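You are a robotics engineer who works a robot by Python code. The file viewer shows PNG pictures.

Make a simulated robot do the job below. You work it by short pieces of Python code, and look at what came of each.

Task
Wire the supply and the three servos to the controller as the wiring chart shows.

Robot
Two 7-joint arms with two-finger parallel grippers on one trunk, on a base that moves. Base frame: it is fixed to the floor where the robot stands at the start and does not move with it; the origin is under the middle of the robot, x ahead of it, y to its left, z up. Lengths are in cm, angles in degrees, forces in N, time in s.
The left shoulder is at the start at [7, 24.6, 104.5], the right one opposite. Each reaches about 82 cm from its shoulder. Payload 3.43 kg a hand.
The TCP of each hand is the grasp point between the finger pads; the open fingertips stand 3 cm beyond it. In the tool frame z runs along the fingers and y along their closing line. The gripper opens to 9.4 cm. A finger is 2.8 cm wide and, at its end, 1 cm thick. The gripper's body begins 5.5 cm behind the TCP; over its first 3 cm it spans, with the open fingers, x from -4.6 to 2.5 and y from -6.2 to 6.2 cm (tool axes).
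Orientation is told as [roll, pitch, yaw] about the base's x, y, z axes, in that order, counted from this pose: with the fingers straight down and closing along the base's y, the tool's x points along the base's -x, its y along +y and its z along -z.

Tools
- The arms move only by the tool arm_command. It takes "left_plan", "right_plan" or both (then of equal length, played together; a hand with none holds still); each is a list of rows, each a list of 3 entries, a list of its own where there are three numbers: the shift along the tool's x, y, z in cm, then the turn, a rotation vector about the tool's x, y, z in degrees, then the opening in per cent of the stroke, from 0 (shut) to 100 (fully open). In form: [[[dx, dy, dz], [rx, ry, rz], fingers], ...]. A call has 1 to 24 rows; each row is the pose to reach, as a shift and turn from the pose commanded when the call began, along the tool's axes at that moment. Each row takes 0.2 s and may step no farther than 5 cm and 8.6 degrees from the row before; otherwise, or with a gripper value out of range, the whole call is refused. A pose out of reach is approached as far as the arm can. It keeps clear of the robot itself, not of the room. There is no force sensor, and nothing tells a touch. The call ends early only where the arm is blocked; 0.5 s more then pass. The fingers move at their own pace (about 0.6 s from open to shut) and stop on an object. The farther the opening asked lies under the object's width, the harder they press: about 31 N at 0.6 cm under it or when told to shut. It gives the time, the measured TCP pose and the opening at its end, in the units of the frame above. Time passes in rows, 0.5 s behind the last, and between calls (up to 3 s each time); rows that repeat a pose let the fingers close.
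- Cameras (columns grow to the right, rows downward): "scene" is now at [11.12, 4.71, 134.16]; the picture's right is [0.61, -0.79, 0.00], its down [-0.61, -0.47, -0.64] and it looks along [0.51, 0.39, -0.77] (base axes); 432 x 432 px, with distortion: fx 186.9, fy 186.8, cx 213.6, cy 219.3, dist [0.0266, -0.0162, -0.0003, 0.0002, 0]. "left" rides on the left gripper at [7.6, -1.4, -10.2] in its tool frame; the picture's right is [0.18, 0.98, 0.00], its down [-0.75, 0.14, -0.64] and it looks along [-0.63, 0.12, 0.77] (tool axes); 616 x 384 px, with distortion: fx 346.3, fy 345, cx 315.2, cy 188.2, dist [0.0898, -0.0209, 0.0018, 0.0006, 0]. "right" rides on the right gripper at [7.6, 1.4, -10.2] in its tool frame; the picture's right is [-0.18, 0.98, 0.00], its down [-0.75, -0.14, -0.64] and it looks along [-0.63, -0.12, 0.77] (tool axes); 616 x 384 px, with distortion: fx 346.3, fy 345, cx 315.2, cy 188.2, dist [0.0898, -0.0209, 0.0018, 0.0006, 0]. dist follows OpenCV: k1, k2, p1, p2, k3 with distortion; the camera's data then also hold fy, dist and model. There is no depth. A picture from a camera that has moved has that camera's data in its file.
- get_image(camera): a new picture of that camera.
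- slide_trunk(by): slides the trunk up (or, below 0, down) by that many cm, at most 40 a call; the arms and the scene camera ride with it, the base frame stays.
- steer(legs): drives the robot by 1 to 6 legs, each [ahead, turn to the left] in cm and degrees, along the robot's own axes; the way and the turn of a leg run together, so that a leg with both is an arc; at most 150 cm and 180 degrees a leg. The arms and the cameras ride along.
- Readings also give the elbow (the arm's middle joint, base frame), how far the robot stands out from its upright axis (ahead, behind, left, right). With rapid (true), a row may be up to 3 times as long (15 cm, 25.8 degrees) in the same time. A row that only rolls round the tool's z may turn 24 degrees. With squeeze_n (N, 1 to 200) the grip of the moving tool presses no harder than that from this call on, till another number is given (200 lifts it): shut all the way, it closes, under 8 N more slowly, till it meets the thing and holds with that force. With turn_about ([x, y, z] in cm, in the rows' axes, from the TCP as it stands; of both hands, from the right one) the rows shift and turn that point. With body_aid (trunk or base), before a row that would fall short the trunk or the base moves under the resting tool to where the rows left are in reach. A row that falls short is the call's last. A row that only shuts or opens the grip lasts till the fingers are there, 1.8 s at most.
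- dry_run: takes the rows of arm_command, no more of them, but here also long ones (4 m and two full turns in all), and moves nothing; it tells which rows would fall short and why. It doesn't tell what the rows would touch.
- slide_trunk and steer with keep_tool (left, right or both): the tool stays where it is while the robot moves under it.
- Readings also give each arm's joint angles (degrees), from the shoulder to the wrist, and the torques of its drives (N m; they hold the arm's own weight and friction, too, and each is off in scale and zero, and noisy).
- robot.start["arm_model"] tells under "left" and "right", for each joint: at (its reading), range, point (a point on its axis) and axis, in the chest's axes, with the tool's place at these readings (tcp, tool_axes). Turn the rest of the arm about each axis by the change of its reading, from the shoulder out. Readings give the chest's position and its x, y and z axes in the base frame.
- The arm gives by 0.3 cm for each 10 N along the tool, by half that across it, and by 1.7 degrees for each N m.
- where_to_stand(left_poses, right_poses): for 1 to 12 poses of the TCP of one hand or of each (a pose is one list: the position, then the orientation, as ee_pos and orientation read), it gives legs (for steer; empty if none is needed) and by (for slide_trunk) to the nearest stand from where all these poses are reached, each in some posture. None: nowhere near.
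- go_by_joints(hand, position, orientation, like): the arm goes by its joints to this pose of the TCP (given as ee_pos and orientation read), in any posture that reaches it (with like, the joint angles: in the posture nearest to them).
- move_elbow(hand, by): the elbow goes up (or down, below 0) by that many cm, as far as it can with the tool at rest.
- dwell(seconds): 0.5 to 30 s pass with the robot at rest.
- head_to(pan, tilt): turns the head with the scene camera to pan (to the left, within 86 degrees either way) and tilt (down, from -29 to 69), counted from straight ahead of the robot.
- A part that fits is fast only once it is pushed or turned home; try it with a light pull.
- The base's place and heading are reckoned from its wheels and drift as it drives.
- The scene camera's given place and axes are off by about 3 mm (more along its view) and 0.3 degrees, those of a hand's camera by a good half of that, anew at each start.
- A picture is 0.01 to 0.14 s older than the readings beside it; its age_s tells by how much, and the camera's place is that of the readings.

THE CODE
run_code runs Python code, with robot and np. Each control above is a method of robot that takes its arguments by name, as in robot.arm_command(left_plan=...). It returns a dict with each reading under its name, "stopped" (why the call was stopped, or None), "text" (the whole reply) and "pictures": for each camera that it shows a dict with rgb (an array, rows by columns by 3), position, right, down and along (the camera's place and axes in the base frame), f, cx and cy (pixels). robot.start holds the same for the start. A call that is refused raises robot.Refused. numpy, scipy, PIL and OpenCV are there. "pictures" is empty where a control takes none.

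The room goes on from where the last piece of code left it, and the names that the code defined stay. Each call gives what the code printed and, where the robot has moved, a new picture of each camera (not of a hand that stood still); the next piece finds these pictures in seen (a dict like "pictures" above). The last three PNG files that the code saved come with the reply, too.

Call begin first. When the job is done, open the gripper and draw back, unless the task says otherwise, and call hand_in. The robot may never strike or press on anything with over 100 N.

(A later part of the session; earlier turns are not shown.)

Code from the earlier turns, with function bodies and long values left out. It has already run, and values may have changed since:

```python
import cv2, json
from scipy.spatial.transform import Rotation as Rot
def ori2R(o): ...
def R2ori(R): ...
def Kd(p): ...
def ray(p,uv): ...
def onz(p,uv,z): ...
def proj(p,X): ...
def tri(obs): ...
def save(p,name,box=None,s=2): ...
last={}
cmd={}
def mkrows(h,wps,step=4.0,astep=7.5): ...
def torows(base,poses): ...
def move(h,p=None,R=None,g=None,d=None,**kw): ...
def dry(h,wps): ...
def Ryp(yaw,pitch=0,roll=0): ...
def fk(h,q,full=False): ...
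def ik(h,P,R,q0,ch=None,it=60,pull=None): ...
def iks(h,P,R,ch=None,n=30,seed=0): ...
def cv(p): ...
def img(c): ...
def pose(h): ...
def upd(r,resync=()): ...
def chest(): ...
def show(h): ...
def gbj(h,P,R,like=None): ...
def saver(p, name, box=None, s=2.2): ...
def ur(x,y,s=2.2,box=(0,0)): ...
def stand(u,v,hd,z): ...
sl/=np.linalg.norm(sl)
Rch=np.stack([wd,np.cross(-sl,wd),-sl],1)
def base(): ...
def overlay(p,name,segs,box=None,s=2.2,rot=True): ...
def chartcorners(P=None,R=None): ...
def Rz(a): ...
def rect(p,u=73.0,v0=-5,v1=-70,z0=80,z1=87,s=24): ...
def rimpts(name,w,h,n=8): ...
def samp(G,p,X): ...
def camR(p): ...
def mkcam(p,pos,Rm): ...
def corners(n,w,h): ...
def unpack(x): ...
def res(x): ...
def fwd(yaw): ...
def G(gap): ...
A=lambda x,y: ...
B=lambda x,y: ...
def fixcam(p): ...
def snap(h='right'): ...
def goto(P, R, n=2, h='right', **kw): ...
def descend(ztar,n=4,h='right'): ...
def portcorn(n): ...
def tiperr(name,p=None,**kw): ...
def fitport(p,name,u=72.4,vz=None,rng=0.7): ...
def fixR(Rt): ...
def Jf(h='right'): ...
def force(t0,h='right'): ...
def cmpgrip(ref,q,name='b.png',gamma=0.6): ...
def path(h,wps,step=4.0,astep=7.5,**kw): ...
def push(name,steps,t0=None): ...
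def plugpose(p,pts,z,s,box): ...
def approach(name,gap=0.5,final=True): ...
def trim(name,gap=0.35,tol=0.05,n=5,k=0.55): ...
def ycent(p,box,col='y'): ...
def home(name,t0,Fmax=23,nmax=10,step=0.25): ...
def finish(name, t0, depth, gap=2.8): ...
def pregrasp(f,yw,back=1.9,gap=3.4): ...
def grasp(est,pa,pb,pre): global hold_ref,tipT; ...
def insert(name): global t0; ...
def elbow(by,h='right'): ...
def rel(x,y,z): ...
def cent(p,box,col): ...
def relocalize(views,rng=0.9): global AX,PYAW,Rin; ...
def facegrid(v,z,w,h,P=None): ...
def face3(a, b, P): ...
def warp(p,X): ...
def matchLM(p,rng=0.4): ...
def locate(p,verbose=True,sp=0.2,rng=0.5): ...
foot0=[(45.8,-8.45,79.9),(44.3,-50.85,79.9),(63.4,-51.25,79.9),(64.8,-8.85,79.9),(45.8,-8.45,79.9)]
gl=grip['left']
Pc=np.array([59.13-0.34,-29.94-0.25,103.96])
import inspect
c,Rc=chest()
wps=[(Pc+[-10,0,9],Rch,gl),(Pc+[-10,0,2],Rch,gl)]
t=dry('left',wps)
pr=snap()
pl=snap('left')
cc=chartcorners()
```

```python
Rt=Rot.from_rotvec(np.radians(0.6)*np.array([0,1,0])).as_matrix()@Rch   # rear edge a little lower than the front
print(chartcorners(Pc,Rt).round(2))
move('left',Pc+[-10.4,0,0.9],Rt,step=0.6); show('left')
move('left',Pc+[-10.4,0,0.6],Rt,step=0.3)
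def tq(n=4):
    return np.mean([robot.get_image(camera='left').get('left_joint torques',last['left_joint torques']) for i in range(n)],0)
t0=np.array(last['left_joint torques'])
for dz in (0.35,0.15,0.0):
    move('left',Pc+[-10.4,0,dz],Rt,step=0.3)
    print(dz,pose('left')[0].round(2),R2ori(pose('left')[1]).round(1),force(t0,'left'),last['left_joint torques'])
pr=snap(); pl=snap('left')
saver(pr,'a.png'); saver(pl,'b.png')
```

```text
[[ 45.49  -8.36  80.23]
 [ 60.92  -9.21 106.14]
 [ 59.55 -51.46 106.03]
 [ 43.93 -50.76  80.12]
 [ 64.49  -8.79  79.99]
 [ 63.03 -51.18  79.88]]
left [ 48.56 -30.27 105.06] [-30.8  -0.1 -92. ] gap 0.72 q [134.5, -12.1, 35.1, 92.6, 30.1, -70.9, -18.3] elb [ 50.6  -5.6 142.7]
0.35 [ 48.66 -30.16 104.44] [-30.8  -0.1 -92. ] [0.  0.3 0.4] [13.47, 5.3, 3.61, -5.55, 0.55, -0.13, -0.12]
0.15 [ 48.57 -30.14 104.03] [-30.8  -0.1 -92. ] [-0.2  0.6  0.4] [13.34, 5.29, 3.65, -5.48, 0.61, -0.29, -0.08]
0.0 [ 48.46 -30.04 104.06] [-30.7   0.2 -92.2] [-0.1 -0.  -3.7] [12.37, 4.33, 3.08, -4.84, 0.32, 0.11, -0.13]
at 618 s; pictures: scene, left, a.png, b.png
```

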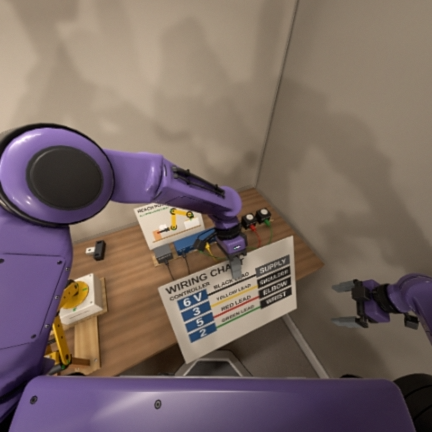

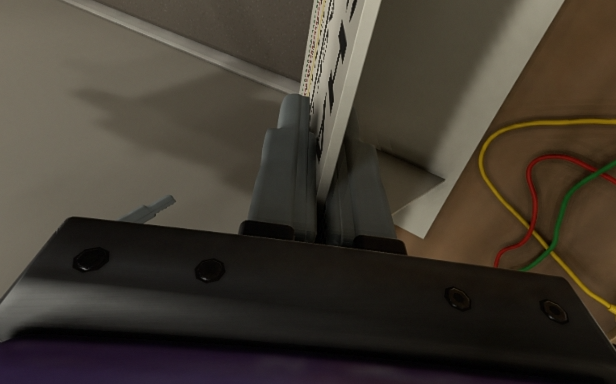

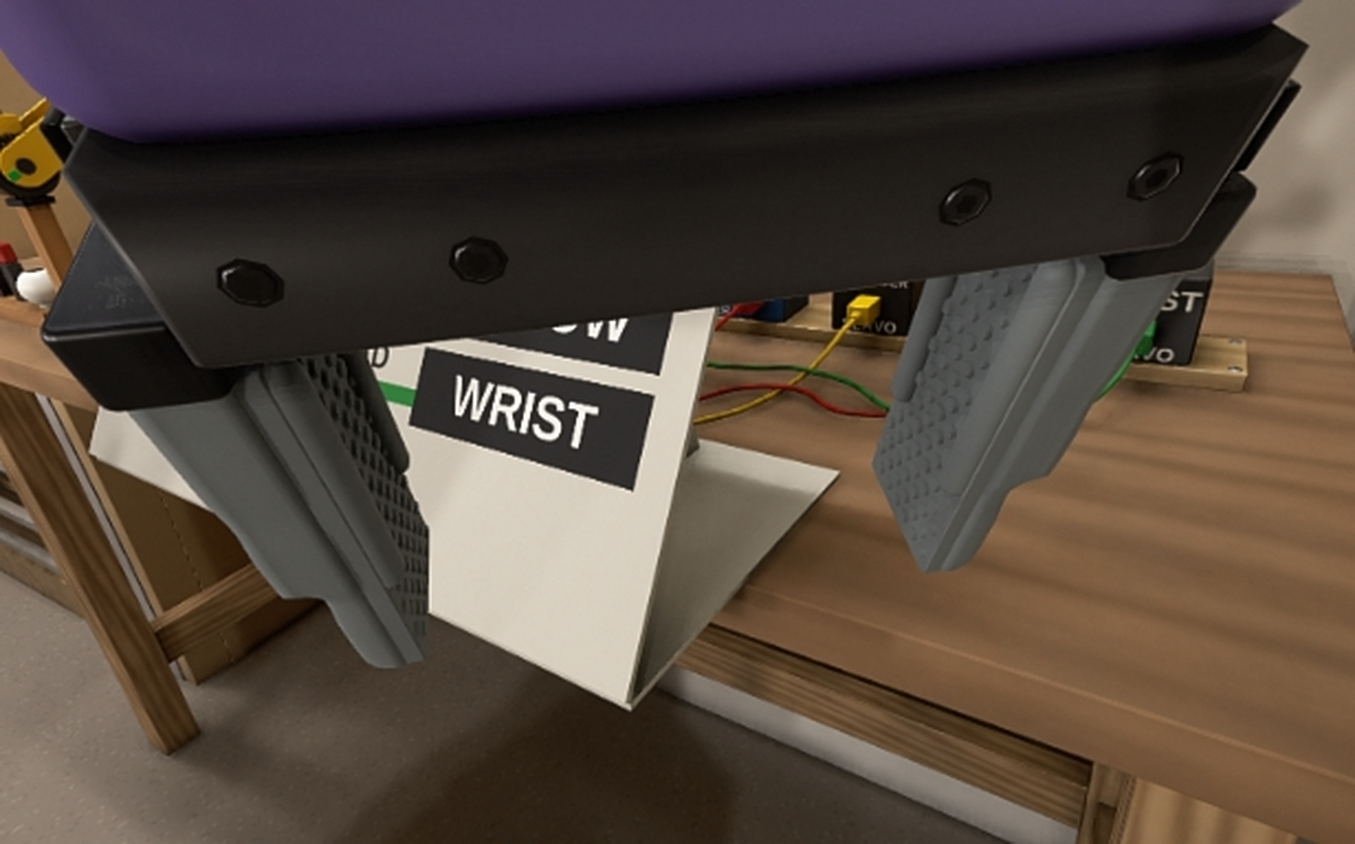

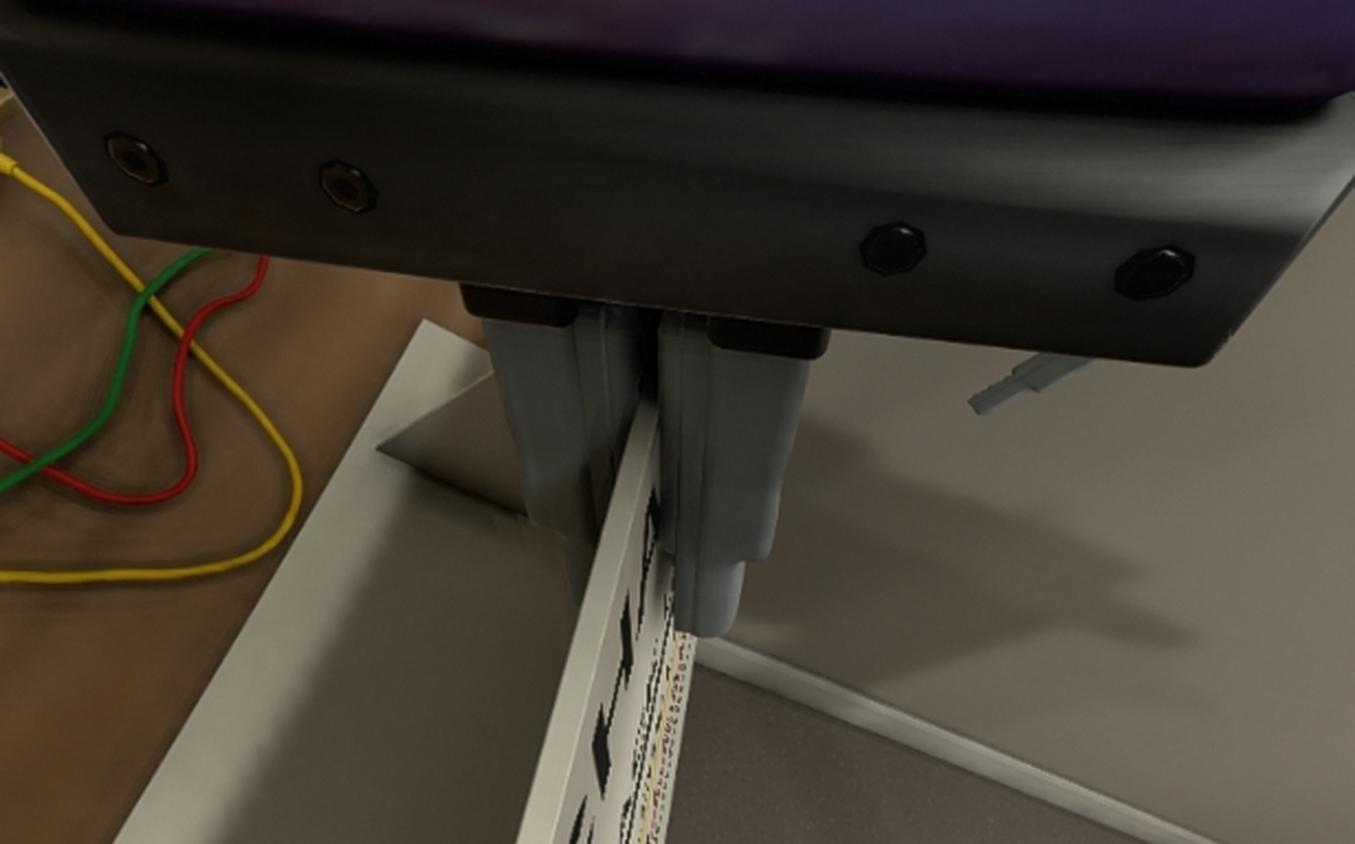

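```python
for du in (-9.0,-7.4):
    move('left',Pc+[du,0,0.02],Rt,step=0.35)
    print(du,pose('left')[0].round(2),R2ori(pose('left')[1]).round(1),force(t0,'left'))
pr=snap(); pl=snap('left')
saver(pr,'a.png'); saver(pl,'b.png')
```

```text
-9.0 [ 49.73 -30.25 104.05] [-31.5   0.1 -92.1] [ 3.3  1.6 -4.5]
-7.4 [ 51.17 -30.19 104.23] [-31.6   0.1 -92.1] [ 4.9  1.1 -7.1]
at 621 s; pictures: scene, left, a.png, b.png
```

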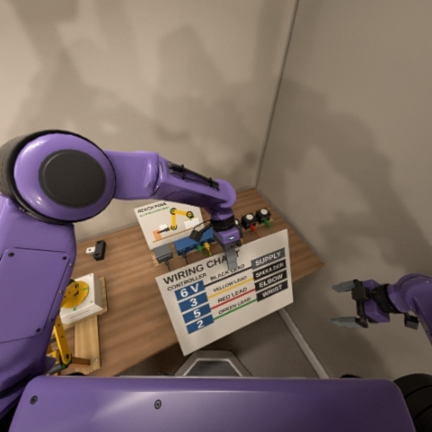

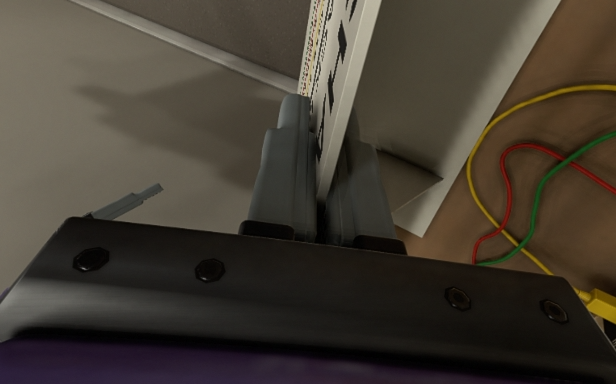

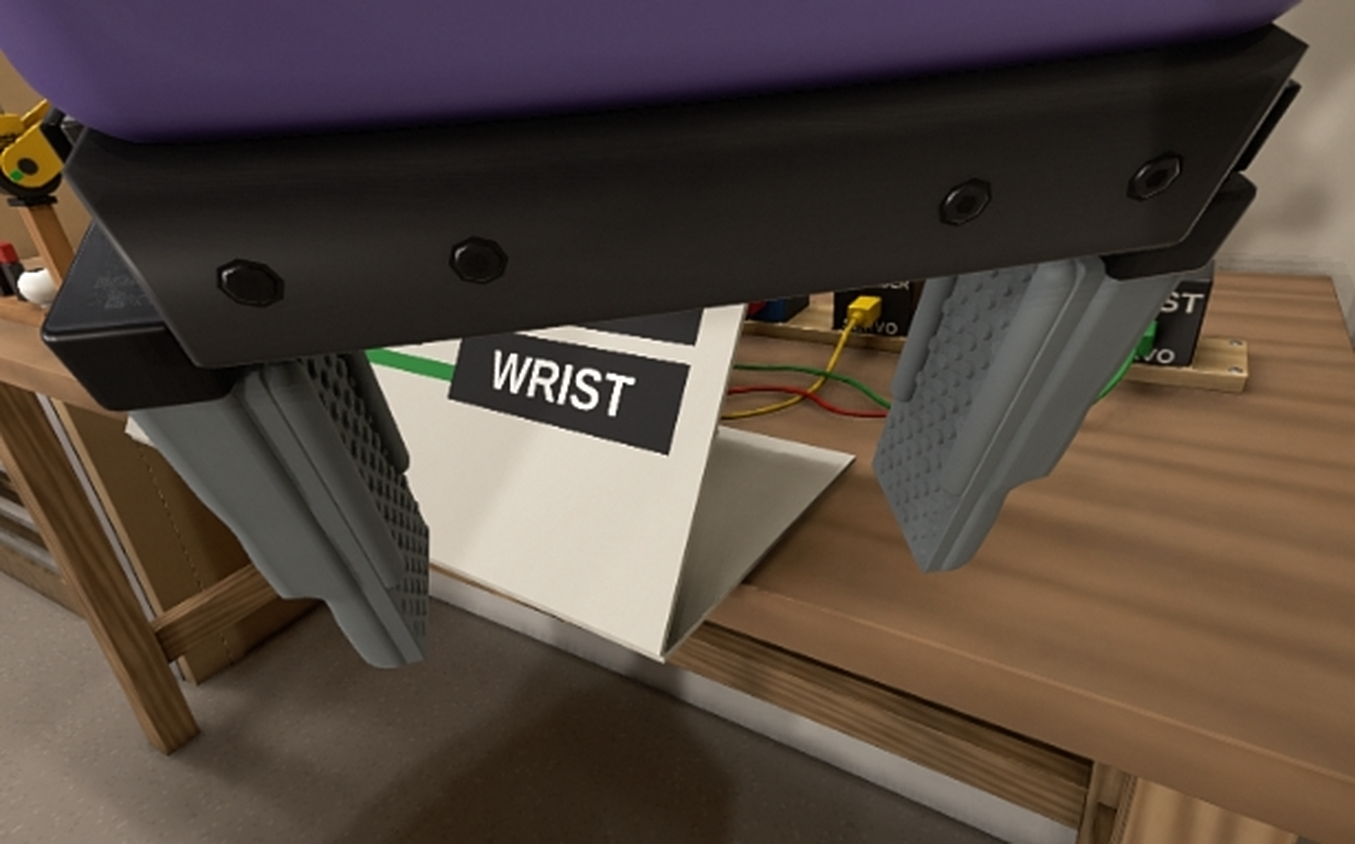

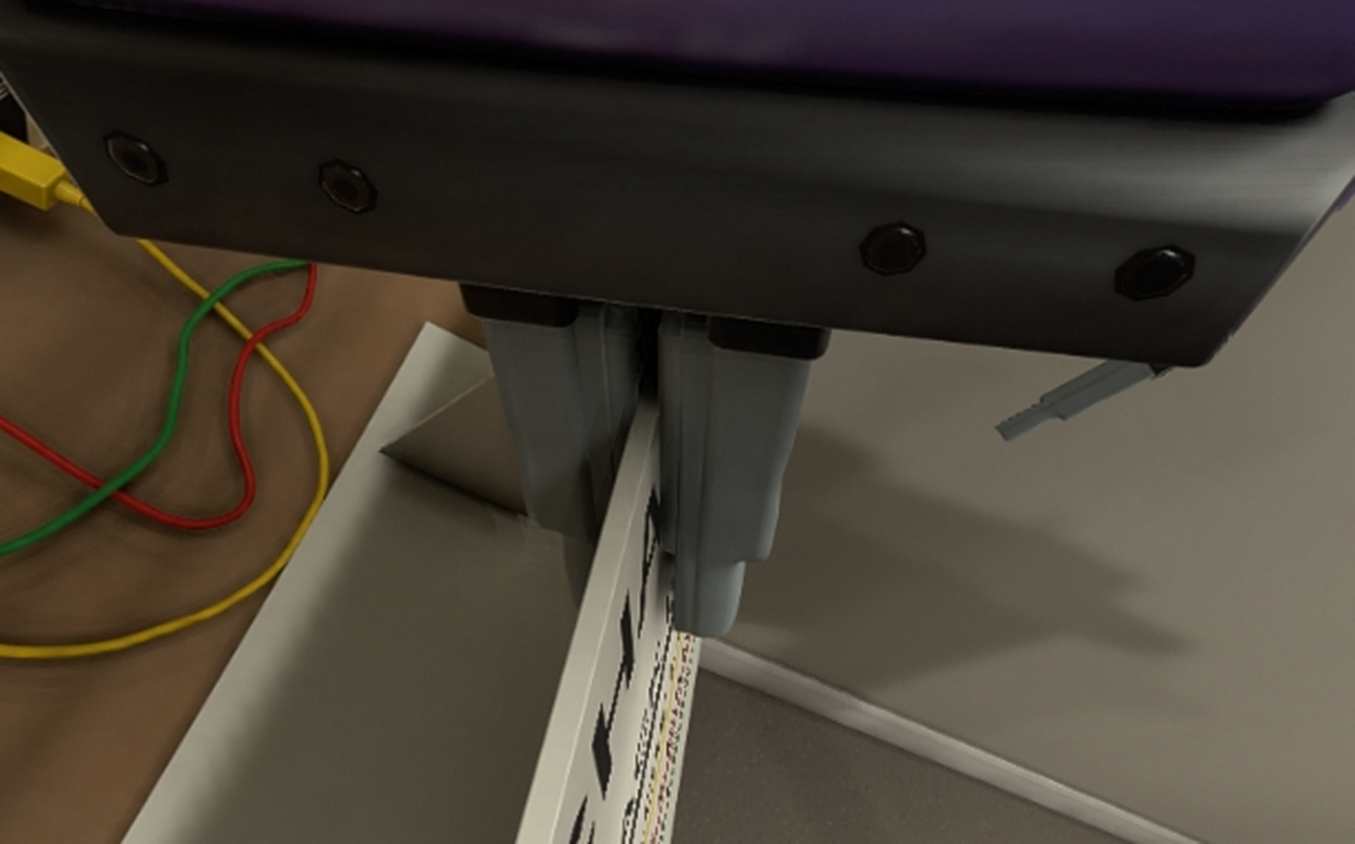

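```python
move('left',Pc+[-7.4,0,0.16],Rt,step=0.35)
print(pose('left')[0].round(2),R2ori(pose('left')[1]).round(1),force(t0,'left'))
for du in (-6.0,-4.5):
    move('left',Pc+[du,0,0.16],Rt,step=0.35)
    print(du,pose('left')[0].round(2),R2ori(pose('left')[1]).round(1),force(t0,'left'))
pr=snap(); pl=snap('left')
saver(pr,'a.png'); saver(pl,'b.png')
```

```text
[ 51.21 -30.2  104.24] [-31.6   0.1 -92.1] [ 2.6  0.3 -5. ]
-6.0 [ 52.82 -30.22 104.11] [-31.1   0.1 -92.1] [0.9 1.2 0.1]
-4.5 [ 54.36 -30.19 104.22] [-31.1   0.  -92. ] [-0.9  2.9  6. ]
at 624 s; pictures: scene, left, a.png, b.png
```

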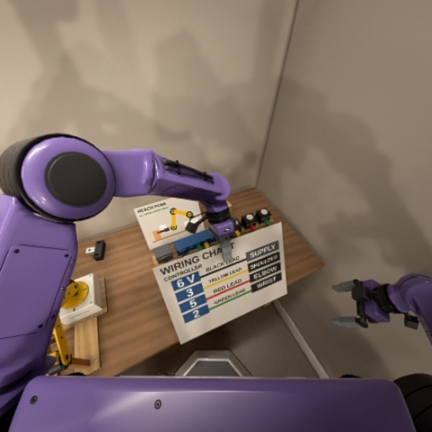

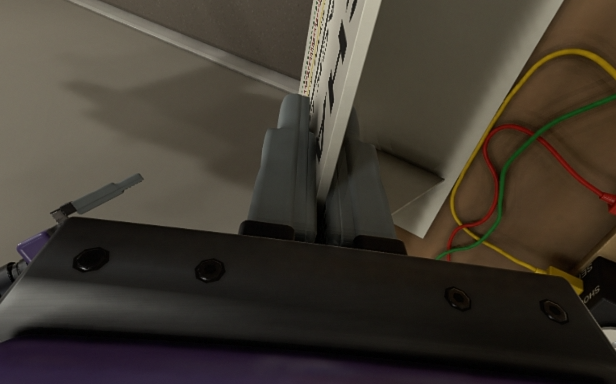

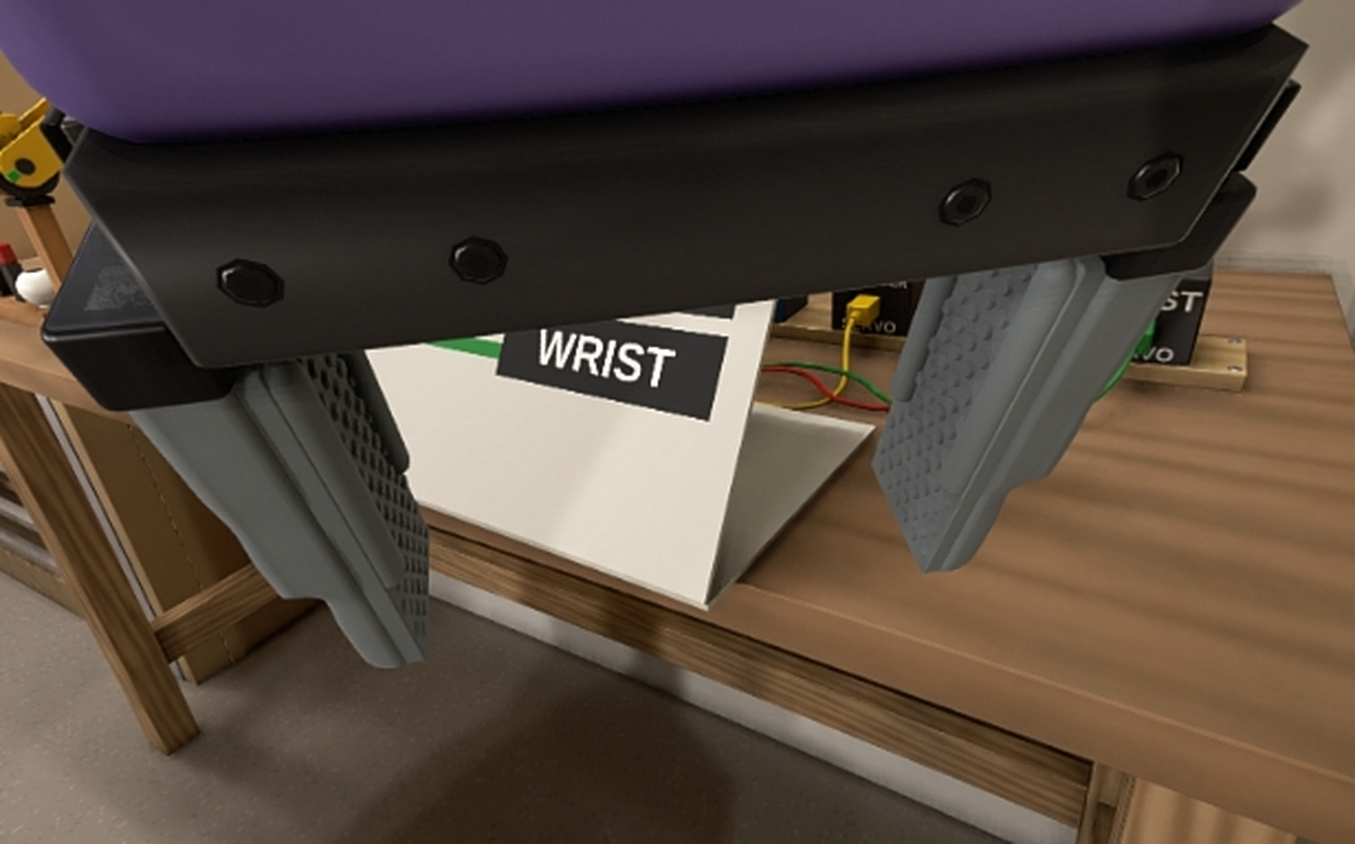

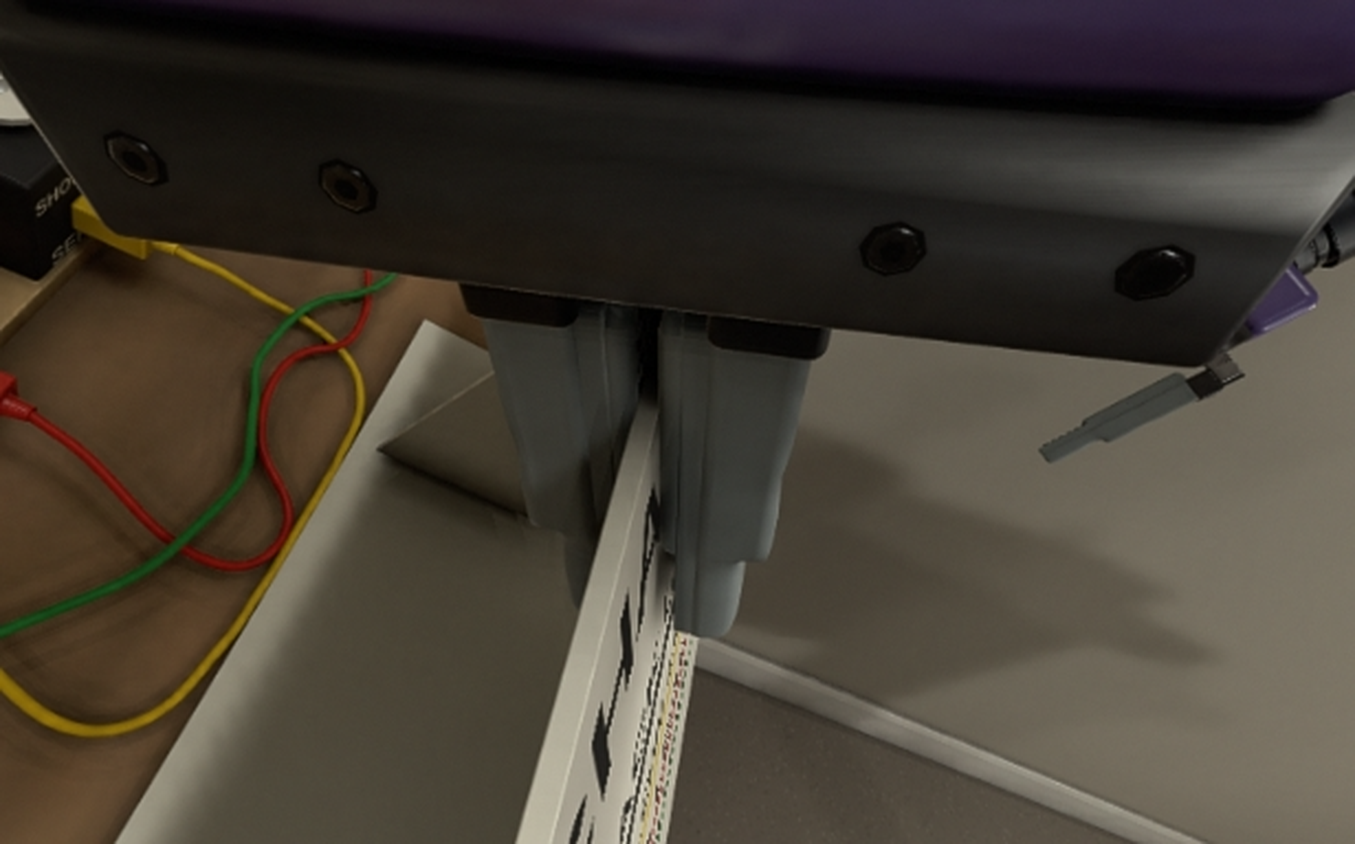

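```python
for du in (-3.0,-1.6):
    move('left',Pc+[du,0,0.12],Rt,step=0.35)
    print(du,pose('left')[0].round(2),R2ori(pose('left')[1]).round(1),force(t0,'left'))
move('left',Pc+[-1.7,0,0.02],Rch,step=0.2)
print(pose('left')[0].round(2),R2ori(pose('left')[1]).round(1),force(t0,'left')); print(chartcorners().round(1))
pr=snap(); pl=snap('left')
overlay(pr,'a.png',[foot0,[(42.7,0,79.9),(42.7,-70,79.9)]],s=2); saver(pl,'b.png')
```

```text
-3.0 [ 55.61 -30.13 104.15] [-31.5  -0.1 -92.1] [1.  0.4 2.2]
-1.6 [ 56.93 -30.19 104.17] [-31.1   0.2 -91.8] [ 1.7 -0.4  2.8]
[ 57.   -30.14 104.14] [-30.9   0.1 -91.7] [1.3 1.8 4.1]
[[ 43.6  -8.4  80.4]
 [ 59.   -9.1 106.3]
 [ 57.9 -51.4 106.2]
 [ 42.2 -50.8  80.3]
 [ 62.6  -8.7  80.1]
 [ 61.3 -51.1  80.1]]
at 627 s; pictures: scene, left, a.png, b.png
```

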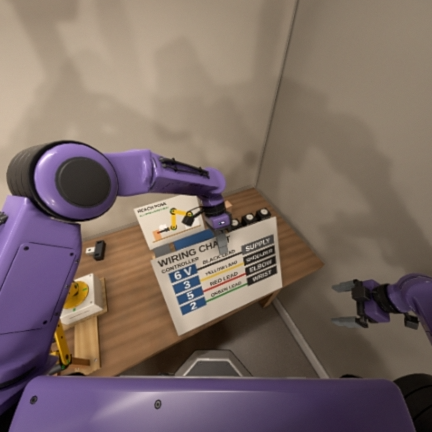

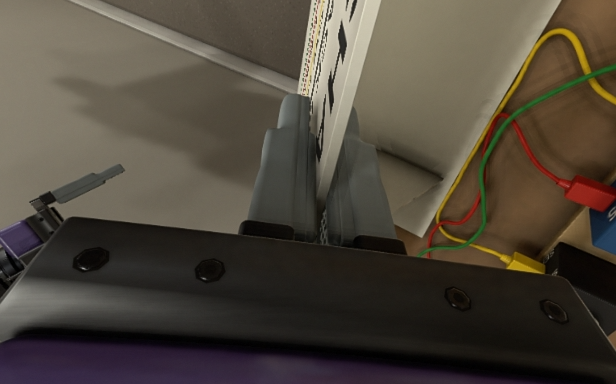

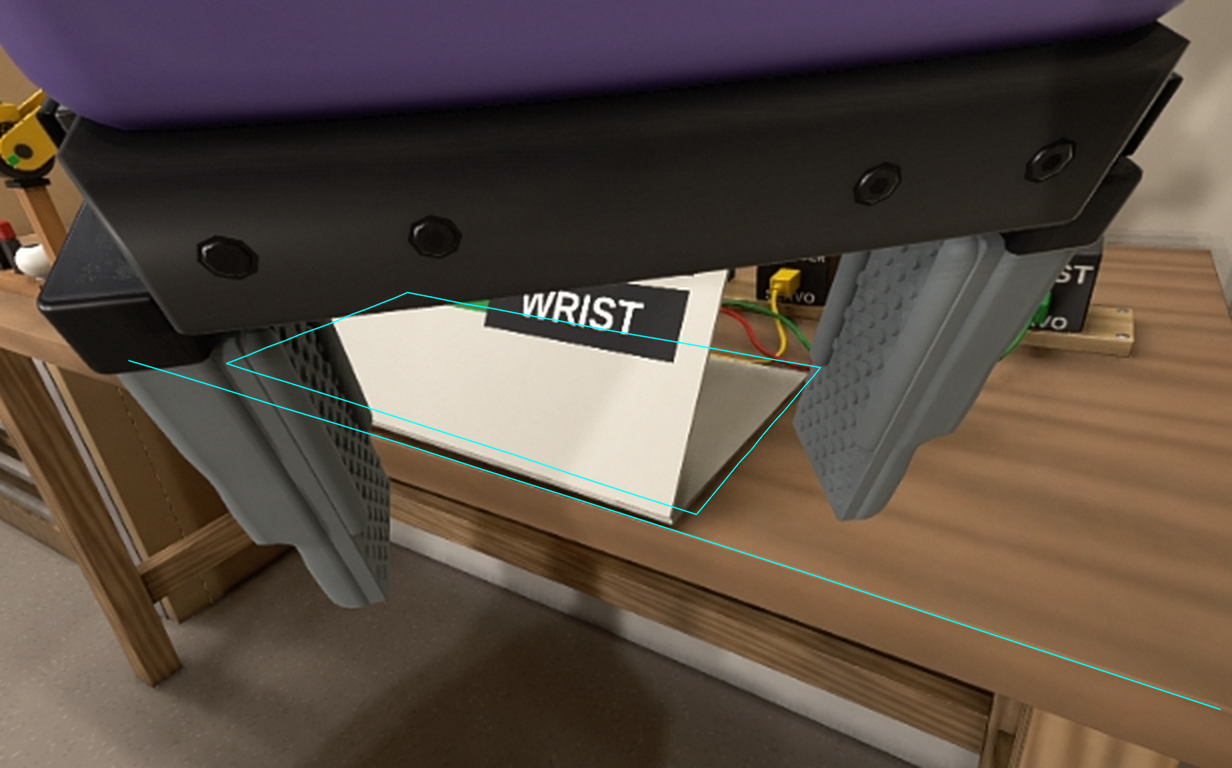

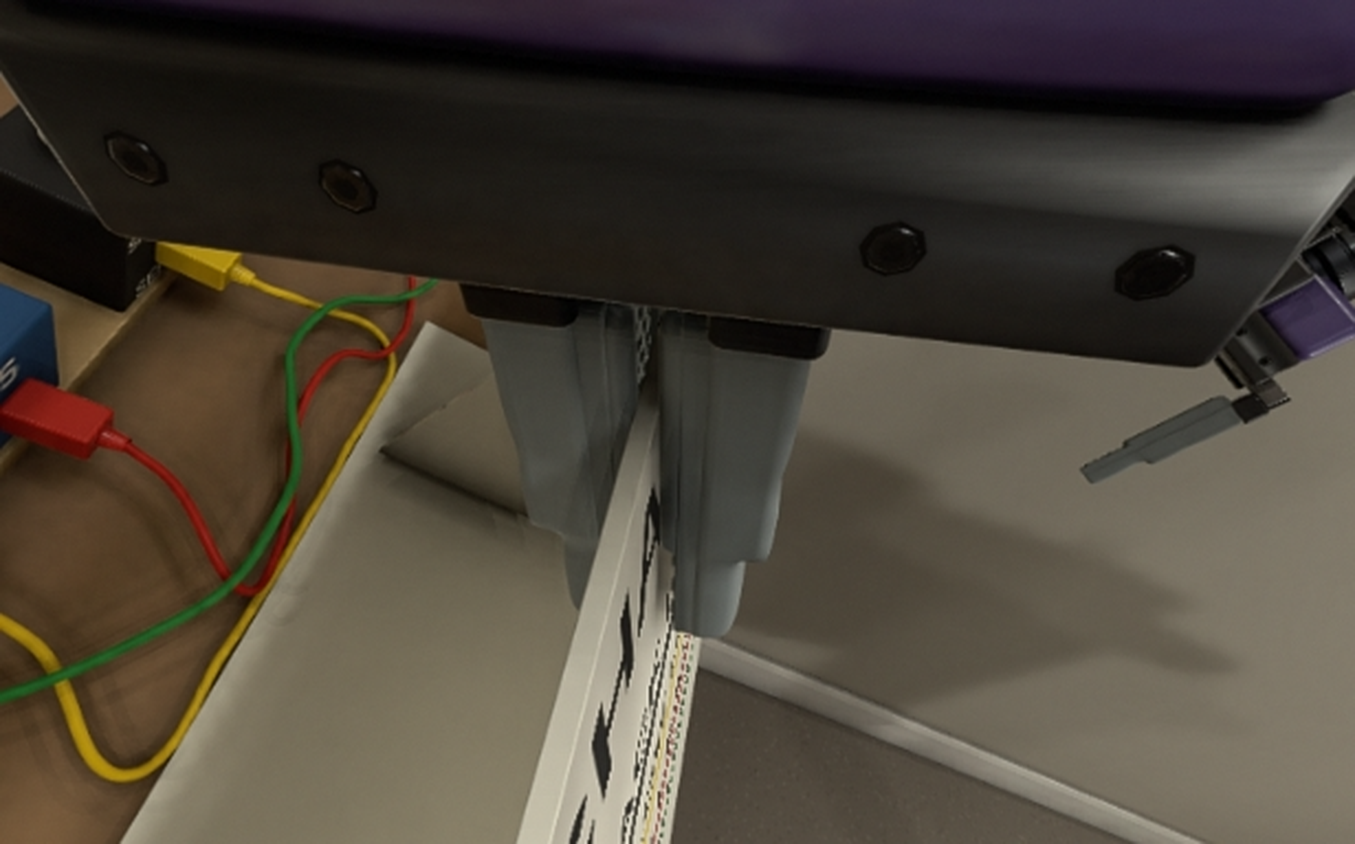

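```python
move('left',Pc+[-1.9,0,-0.05],Rch,step=0.2)
P,R=cmd['left']
path('left',[(P,R,g) for g in (4,7,10,13,17,22,30)]); show('left')
pa=snap('left')
upd(robot.dwell(seconds=3))
pl=snap('left'); pr=snap()
print('change',np.abs(pa['rgb'].astype(int)-pl['rgb']).mean())
overlay(pr,'a.png',[foot0,[(42.7,0,79.9),(42.7,-70,79.9)]],s=2); saver(pl,'b.png')
```

```text
left [ 56.88 -30.27 104.  ] [-30.1   0.  -92.1] gap 2.78 q [125.7, -9.8, 29.1, 78.3, 28.5, -81.2, -18.4] elb [ 53.7  -5.9 138.8]
change 7.682808836129149
at 633 s; pictures: scene, left, a.png, b.png
```

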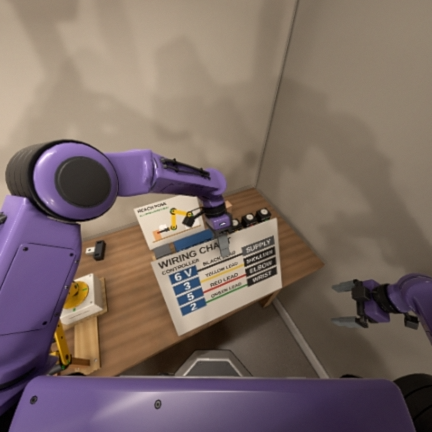

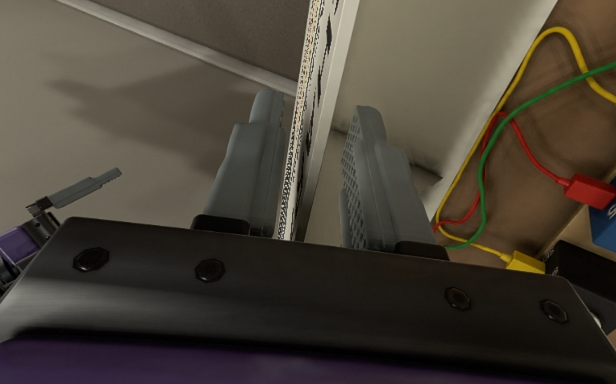

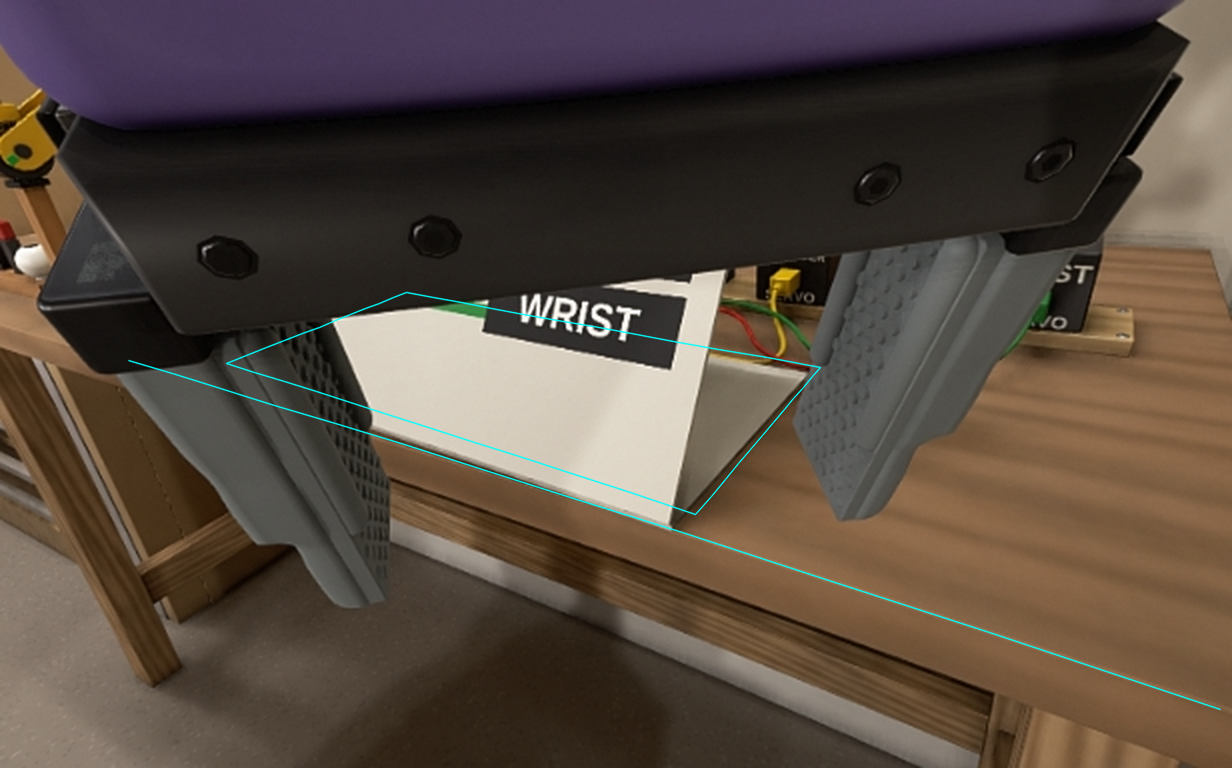

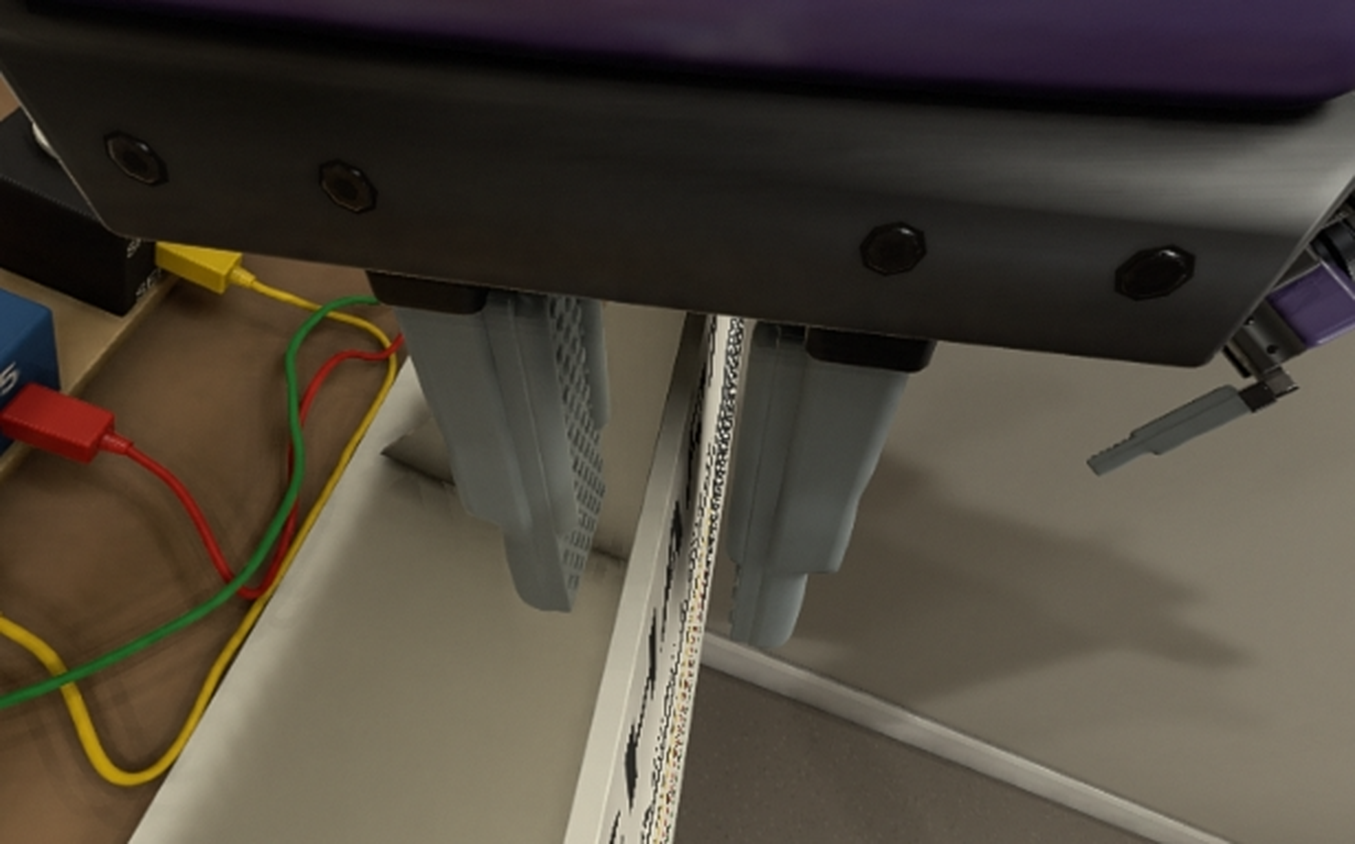

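```python
P,R=cmd['left']
path('left',[(P,R,g) for g in (50,70,70)]); show('left')
pa=snap('right')
upd(robot.dwell(seconds=6))
pb=snap('right')
ga=cv2.cvtColor(pa['rgb'],cv2.COLOR_RGB2GRAY).astype(np.float32); gb=cv2.cvtColor(pb['rgb'],cv2.COLOR_RGB2GRAY).astype(np.float32)
print('shift px',cv2.phaseCorrelate(ga[110:235,225:400],gb[110:235,225:400]))
wps=[(P+9*sl,R,70)]
t=dry('left',wps); print(t[:200])
if 'every row' in t: path('left',wps,step=1.5); show('left')
pl=snap('left'); saver(pl,'b.png')
```

```text
left [ 56.92 -30.23 104.04] [-30.1   0.  -92.1] gap 6.61 q [125.7, -9.7, 29.1, 78.3, 28.5, -81.3, -18.4] elb [ 53.5  -5.6 139.1]
shift px ((0.012277328560259093, 0.5128317943145291), 1.003199914042155)
every row is in reach
left [ 61.51 -30.54 111.67] [-30.1  -0.1 -92.1] gap 6.61 q [127.5, -6.7, 30.4, 67.4, 33.5, -99.3, -9.6] elb [ 54.2  -4.4 140.2]
at 642 s; pictures: scene, left, b.png
```

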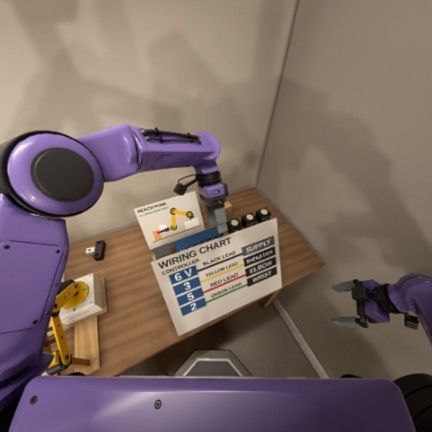

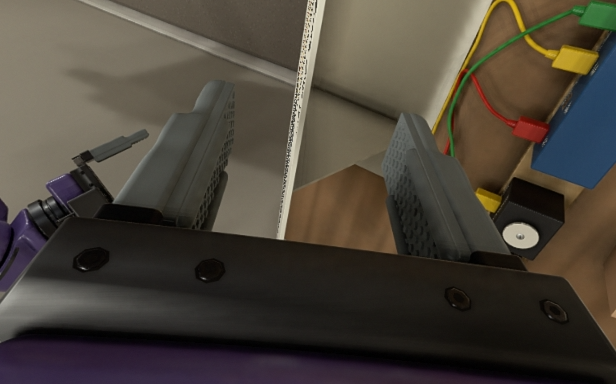

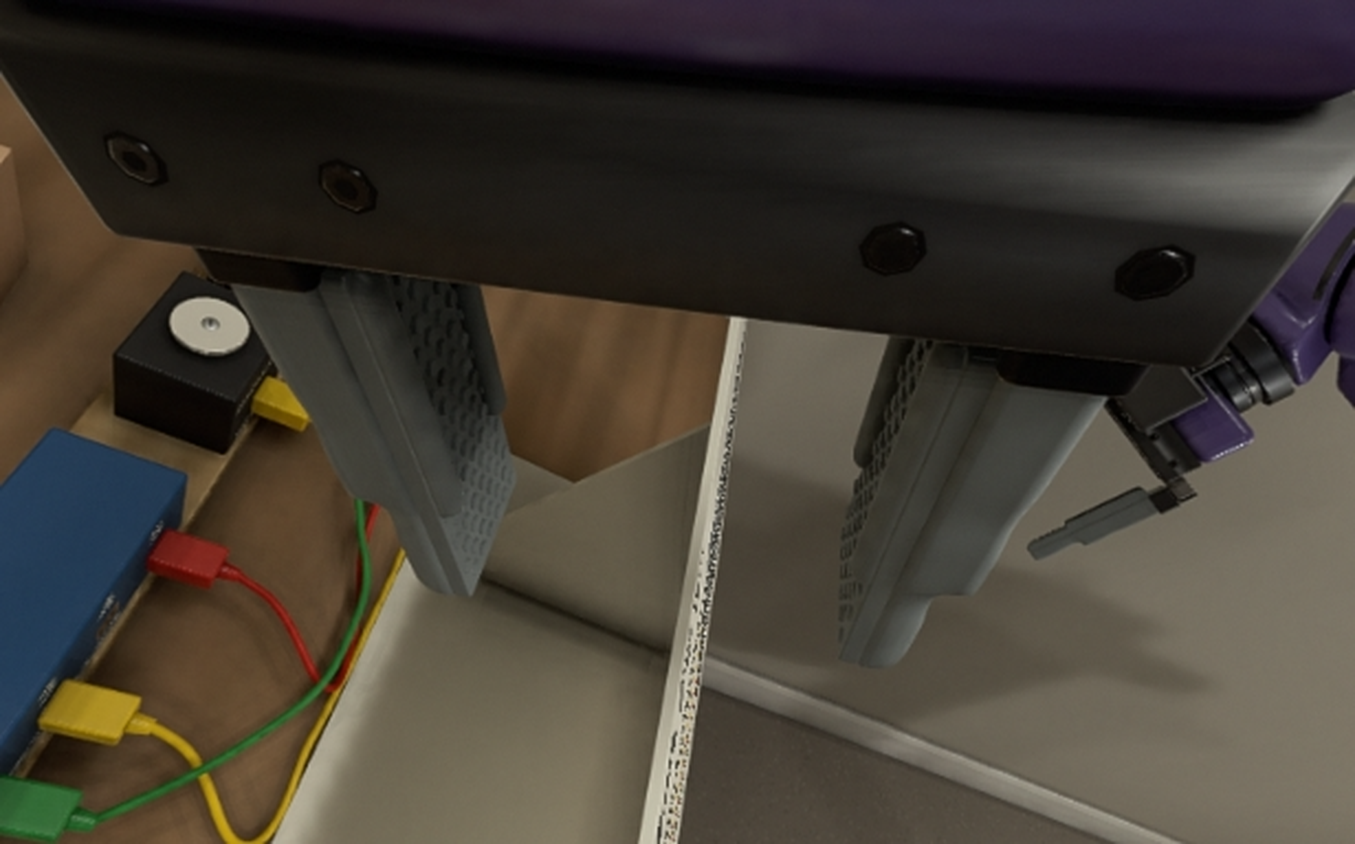

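```python
move('left',d=[1.5,0,3],g=100,step=1.5)
wps=[((68,-34,115),Ryp(-90,0,-8),100),((69,-40,113),Ryp(-90,5,0),100)]
t=dry('left',wps); print(t[:300])
if 'every row' in t:
    path('left',wps,step=2,astep=5); show('left')
    pA=snap('left'); saver(pA,'a.png')
wps=[((69,-20,114),Ryp(-90,12,0),100),((69,-11,113),Ryp(-90,20,0),100)]
t=dry('left',wps); print(t[:300])
if 'every row' in t:
    path('left',wps,step=2,astep=5); show('left')
    pB=snap('left'); saver(pB,'b.png')
```

```text
left hand would fall short: row 2 (row 2: the arm would meet the robot's body; short by 1.8 cm and 3.0 degrees; no clear posture reaches the last pose from here; it does with the base 10.0 cm ahead and 0.0 to the left; it does with the tool turned by [-6.0, -14.0, -1.0] degrees about the base axes; 
every row is in reach
left [ 69.   -10.85 113.11] [  0.2  19.8 -90.1] gap 9.38 q [152.8, -6.0, 12.3, 100.0, 4.5, -77.6, -20.5] elb [ 46.5   0.6 149. ]
at 646 s; pictures: scene, left, b.png
```

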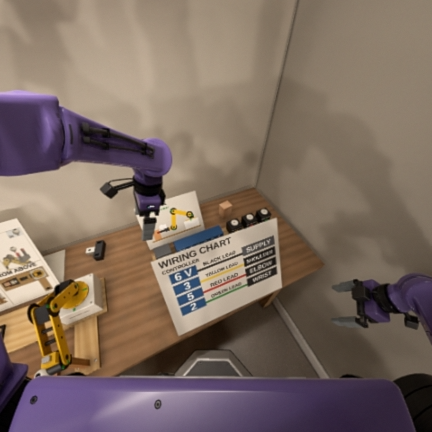

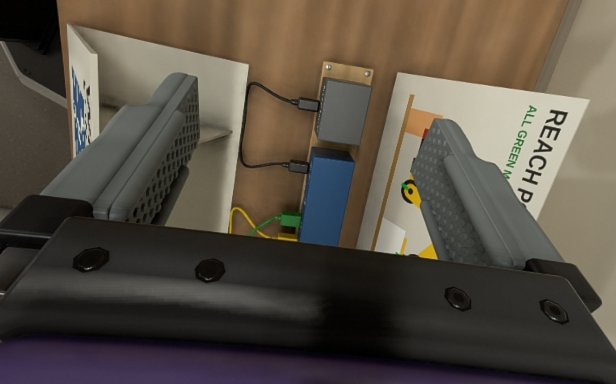

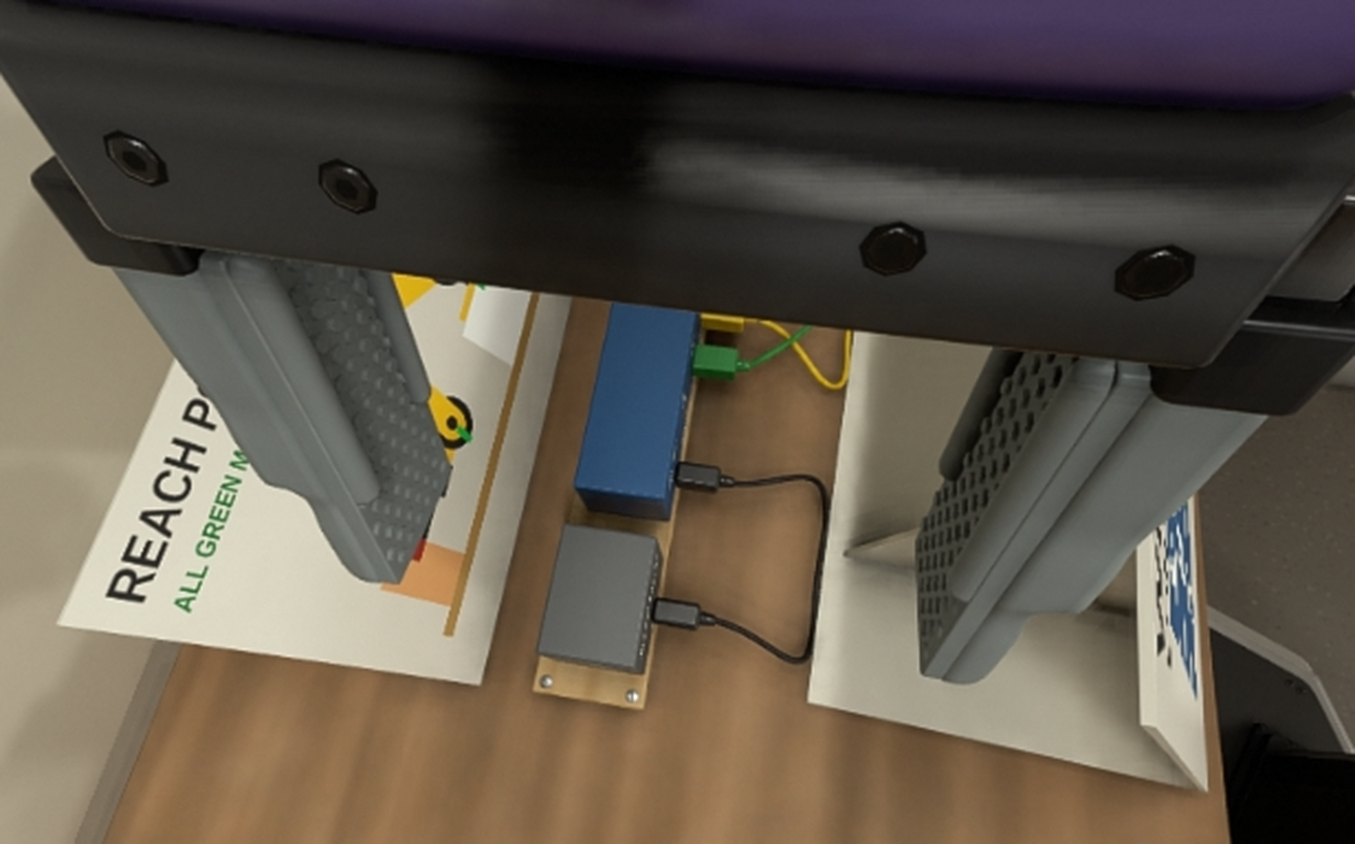

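```python
wps=[((69,-22,114),Ryp(-90,5,0),100),((69.5,-30,113),Ryp(-90,-6,0),100)]
t=dry('left',wps); print(t[:300])
if 'every row' in t:
    path('left',wps,step=2,astep=5); show('left')
    pA=snap('left'); save(pA,'a.png',box=(200,20,440,250),s=4.5)
save(pB,'b.png',box=(220,60,400,250),s=5)
```

```text
every row is in reach
left [ 69.54 -30.23 112.8 ] [  0.1  -6.  -90.1] gap 9.38 q [138.9, -8.7, 24.0, 76.4, 12.4, -68.4, -19.7] elb [ 50.7  -3.2 144.8]
at 649 s; pictures: scene, left, a.png, b.png
```

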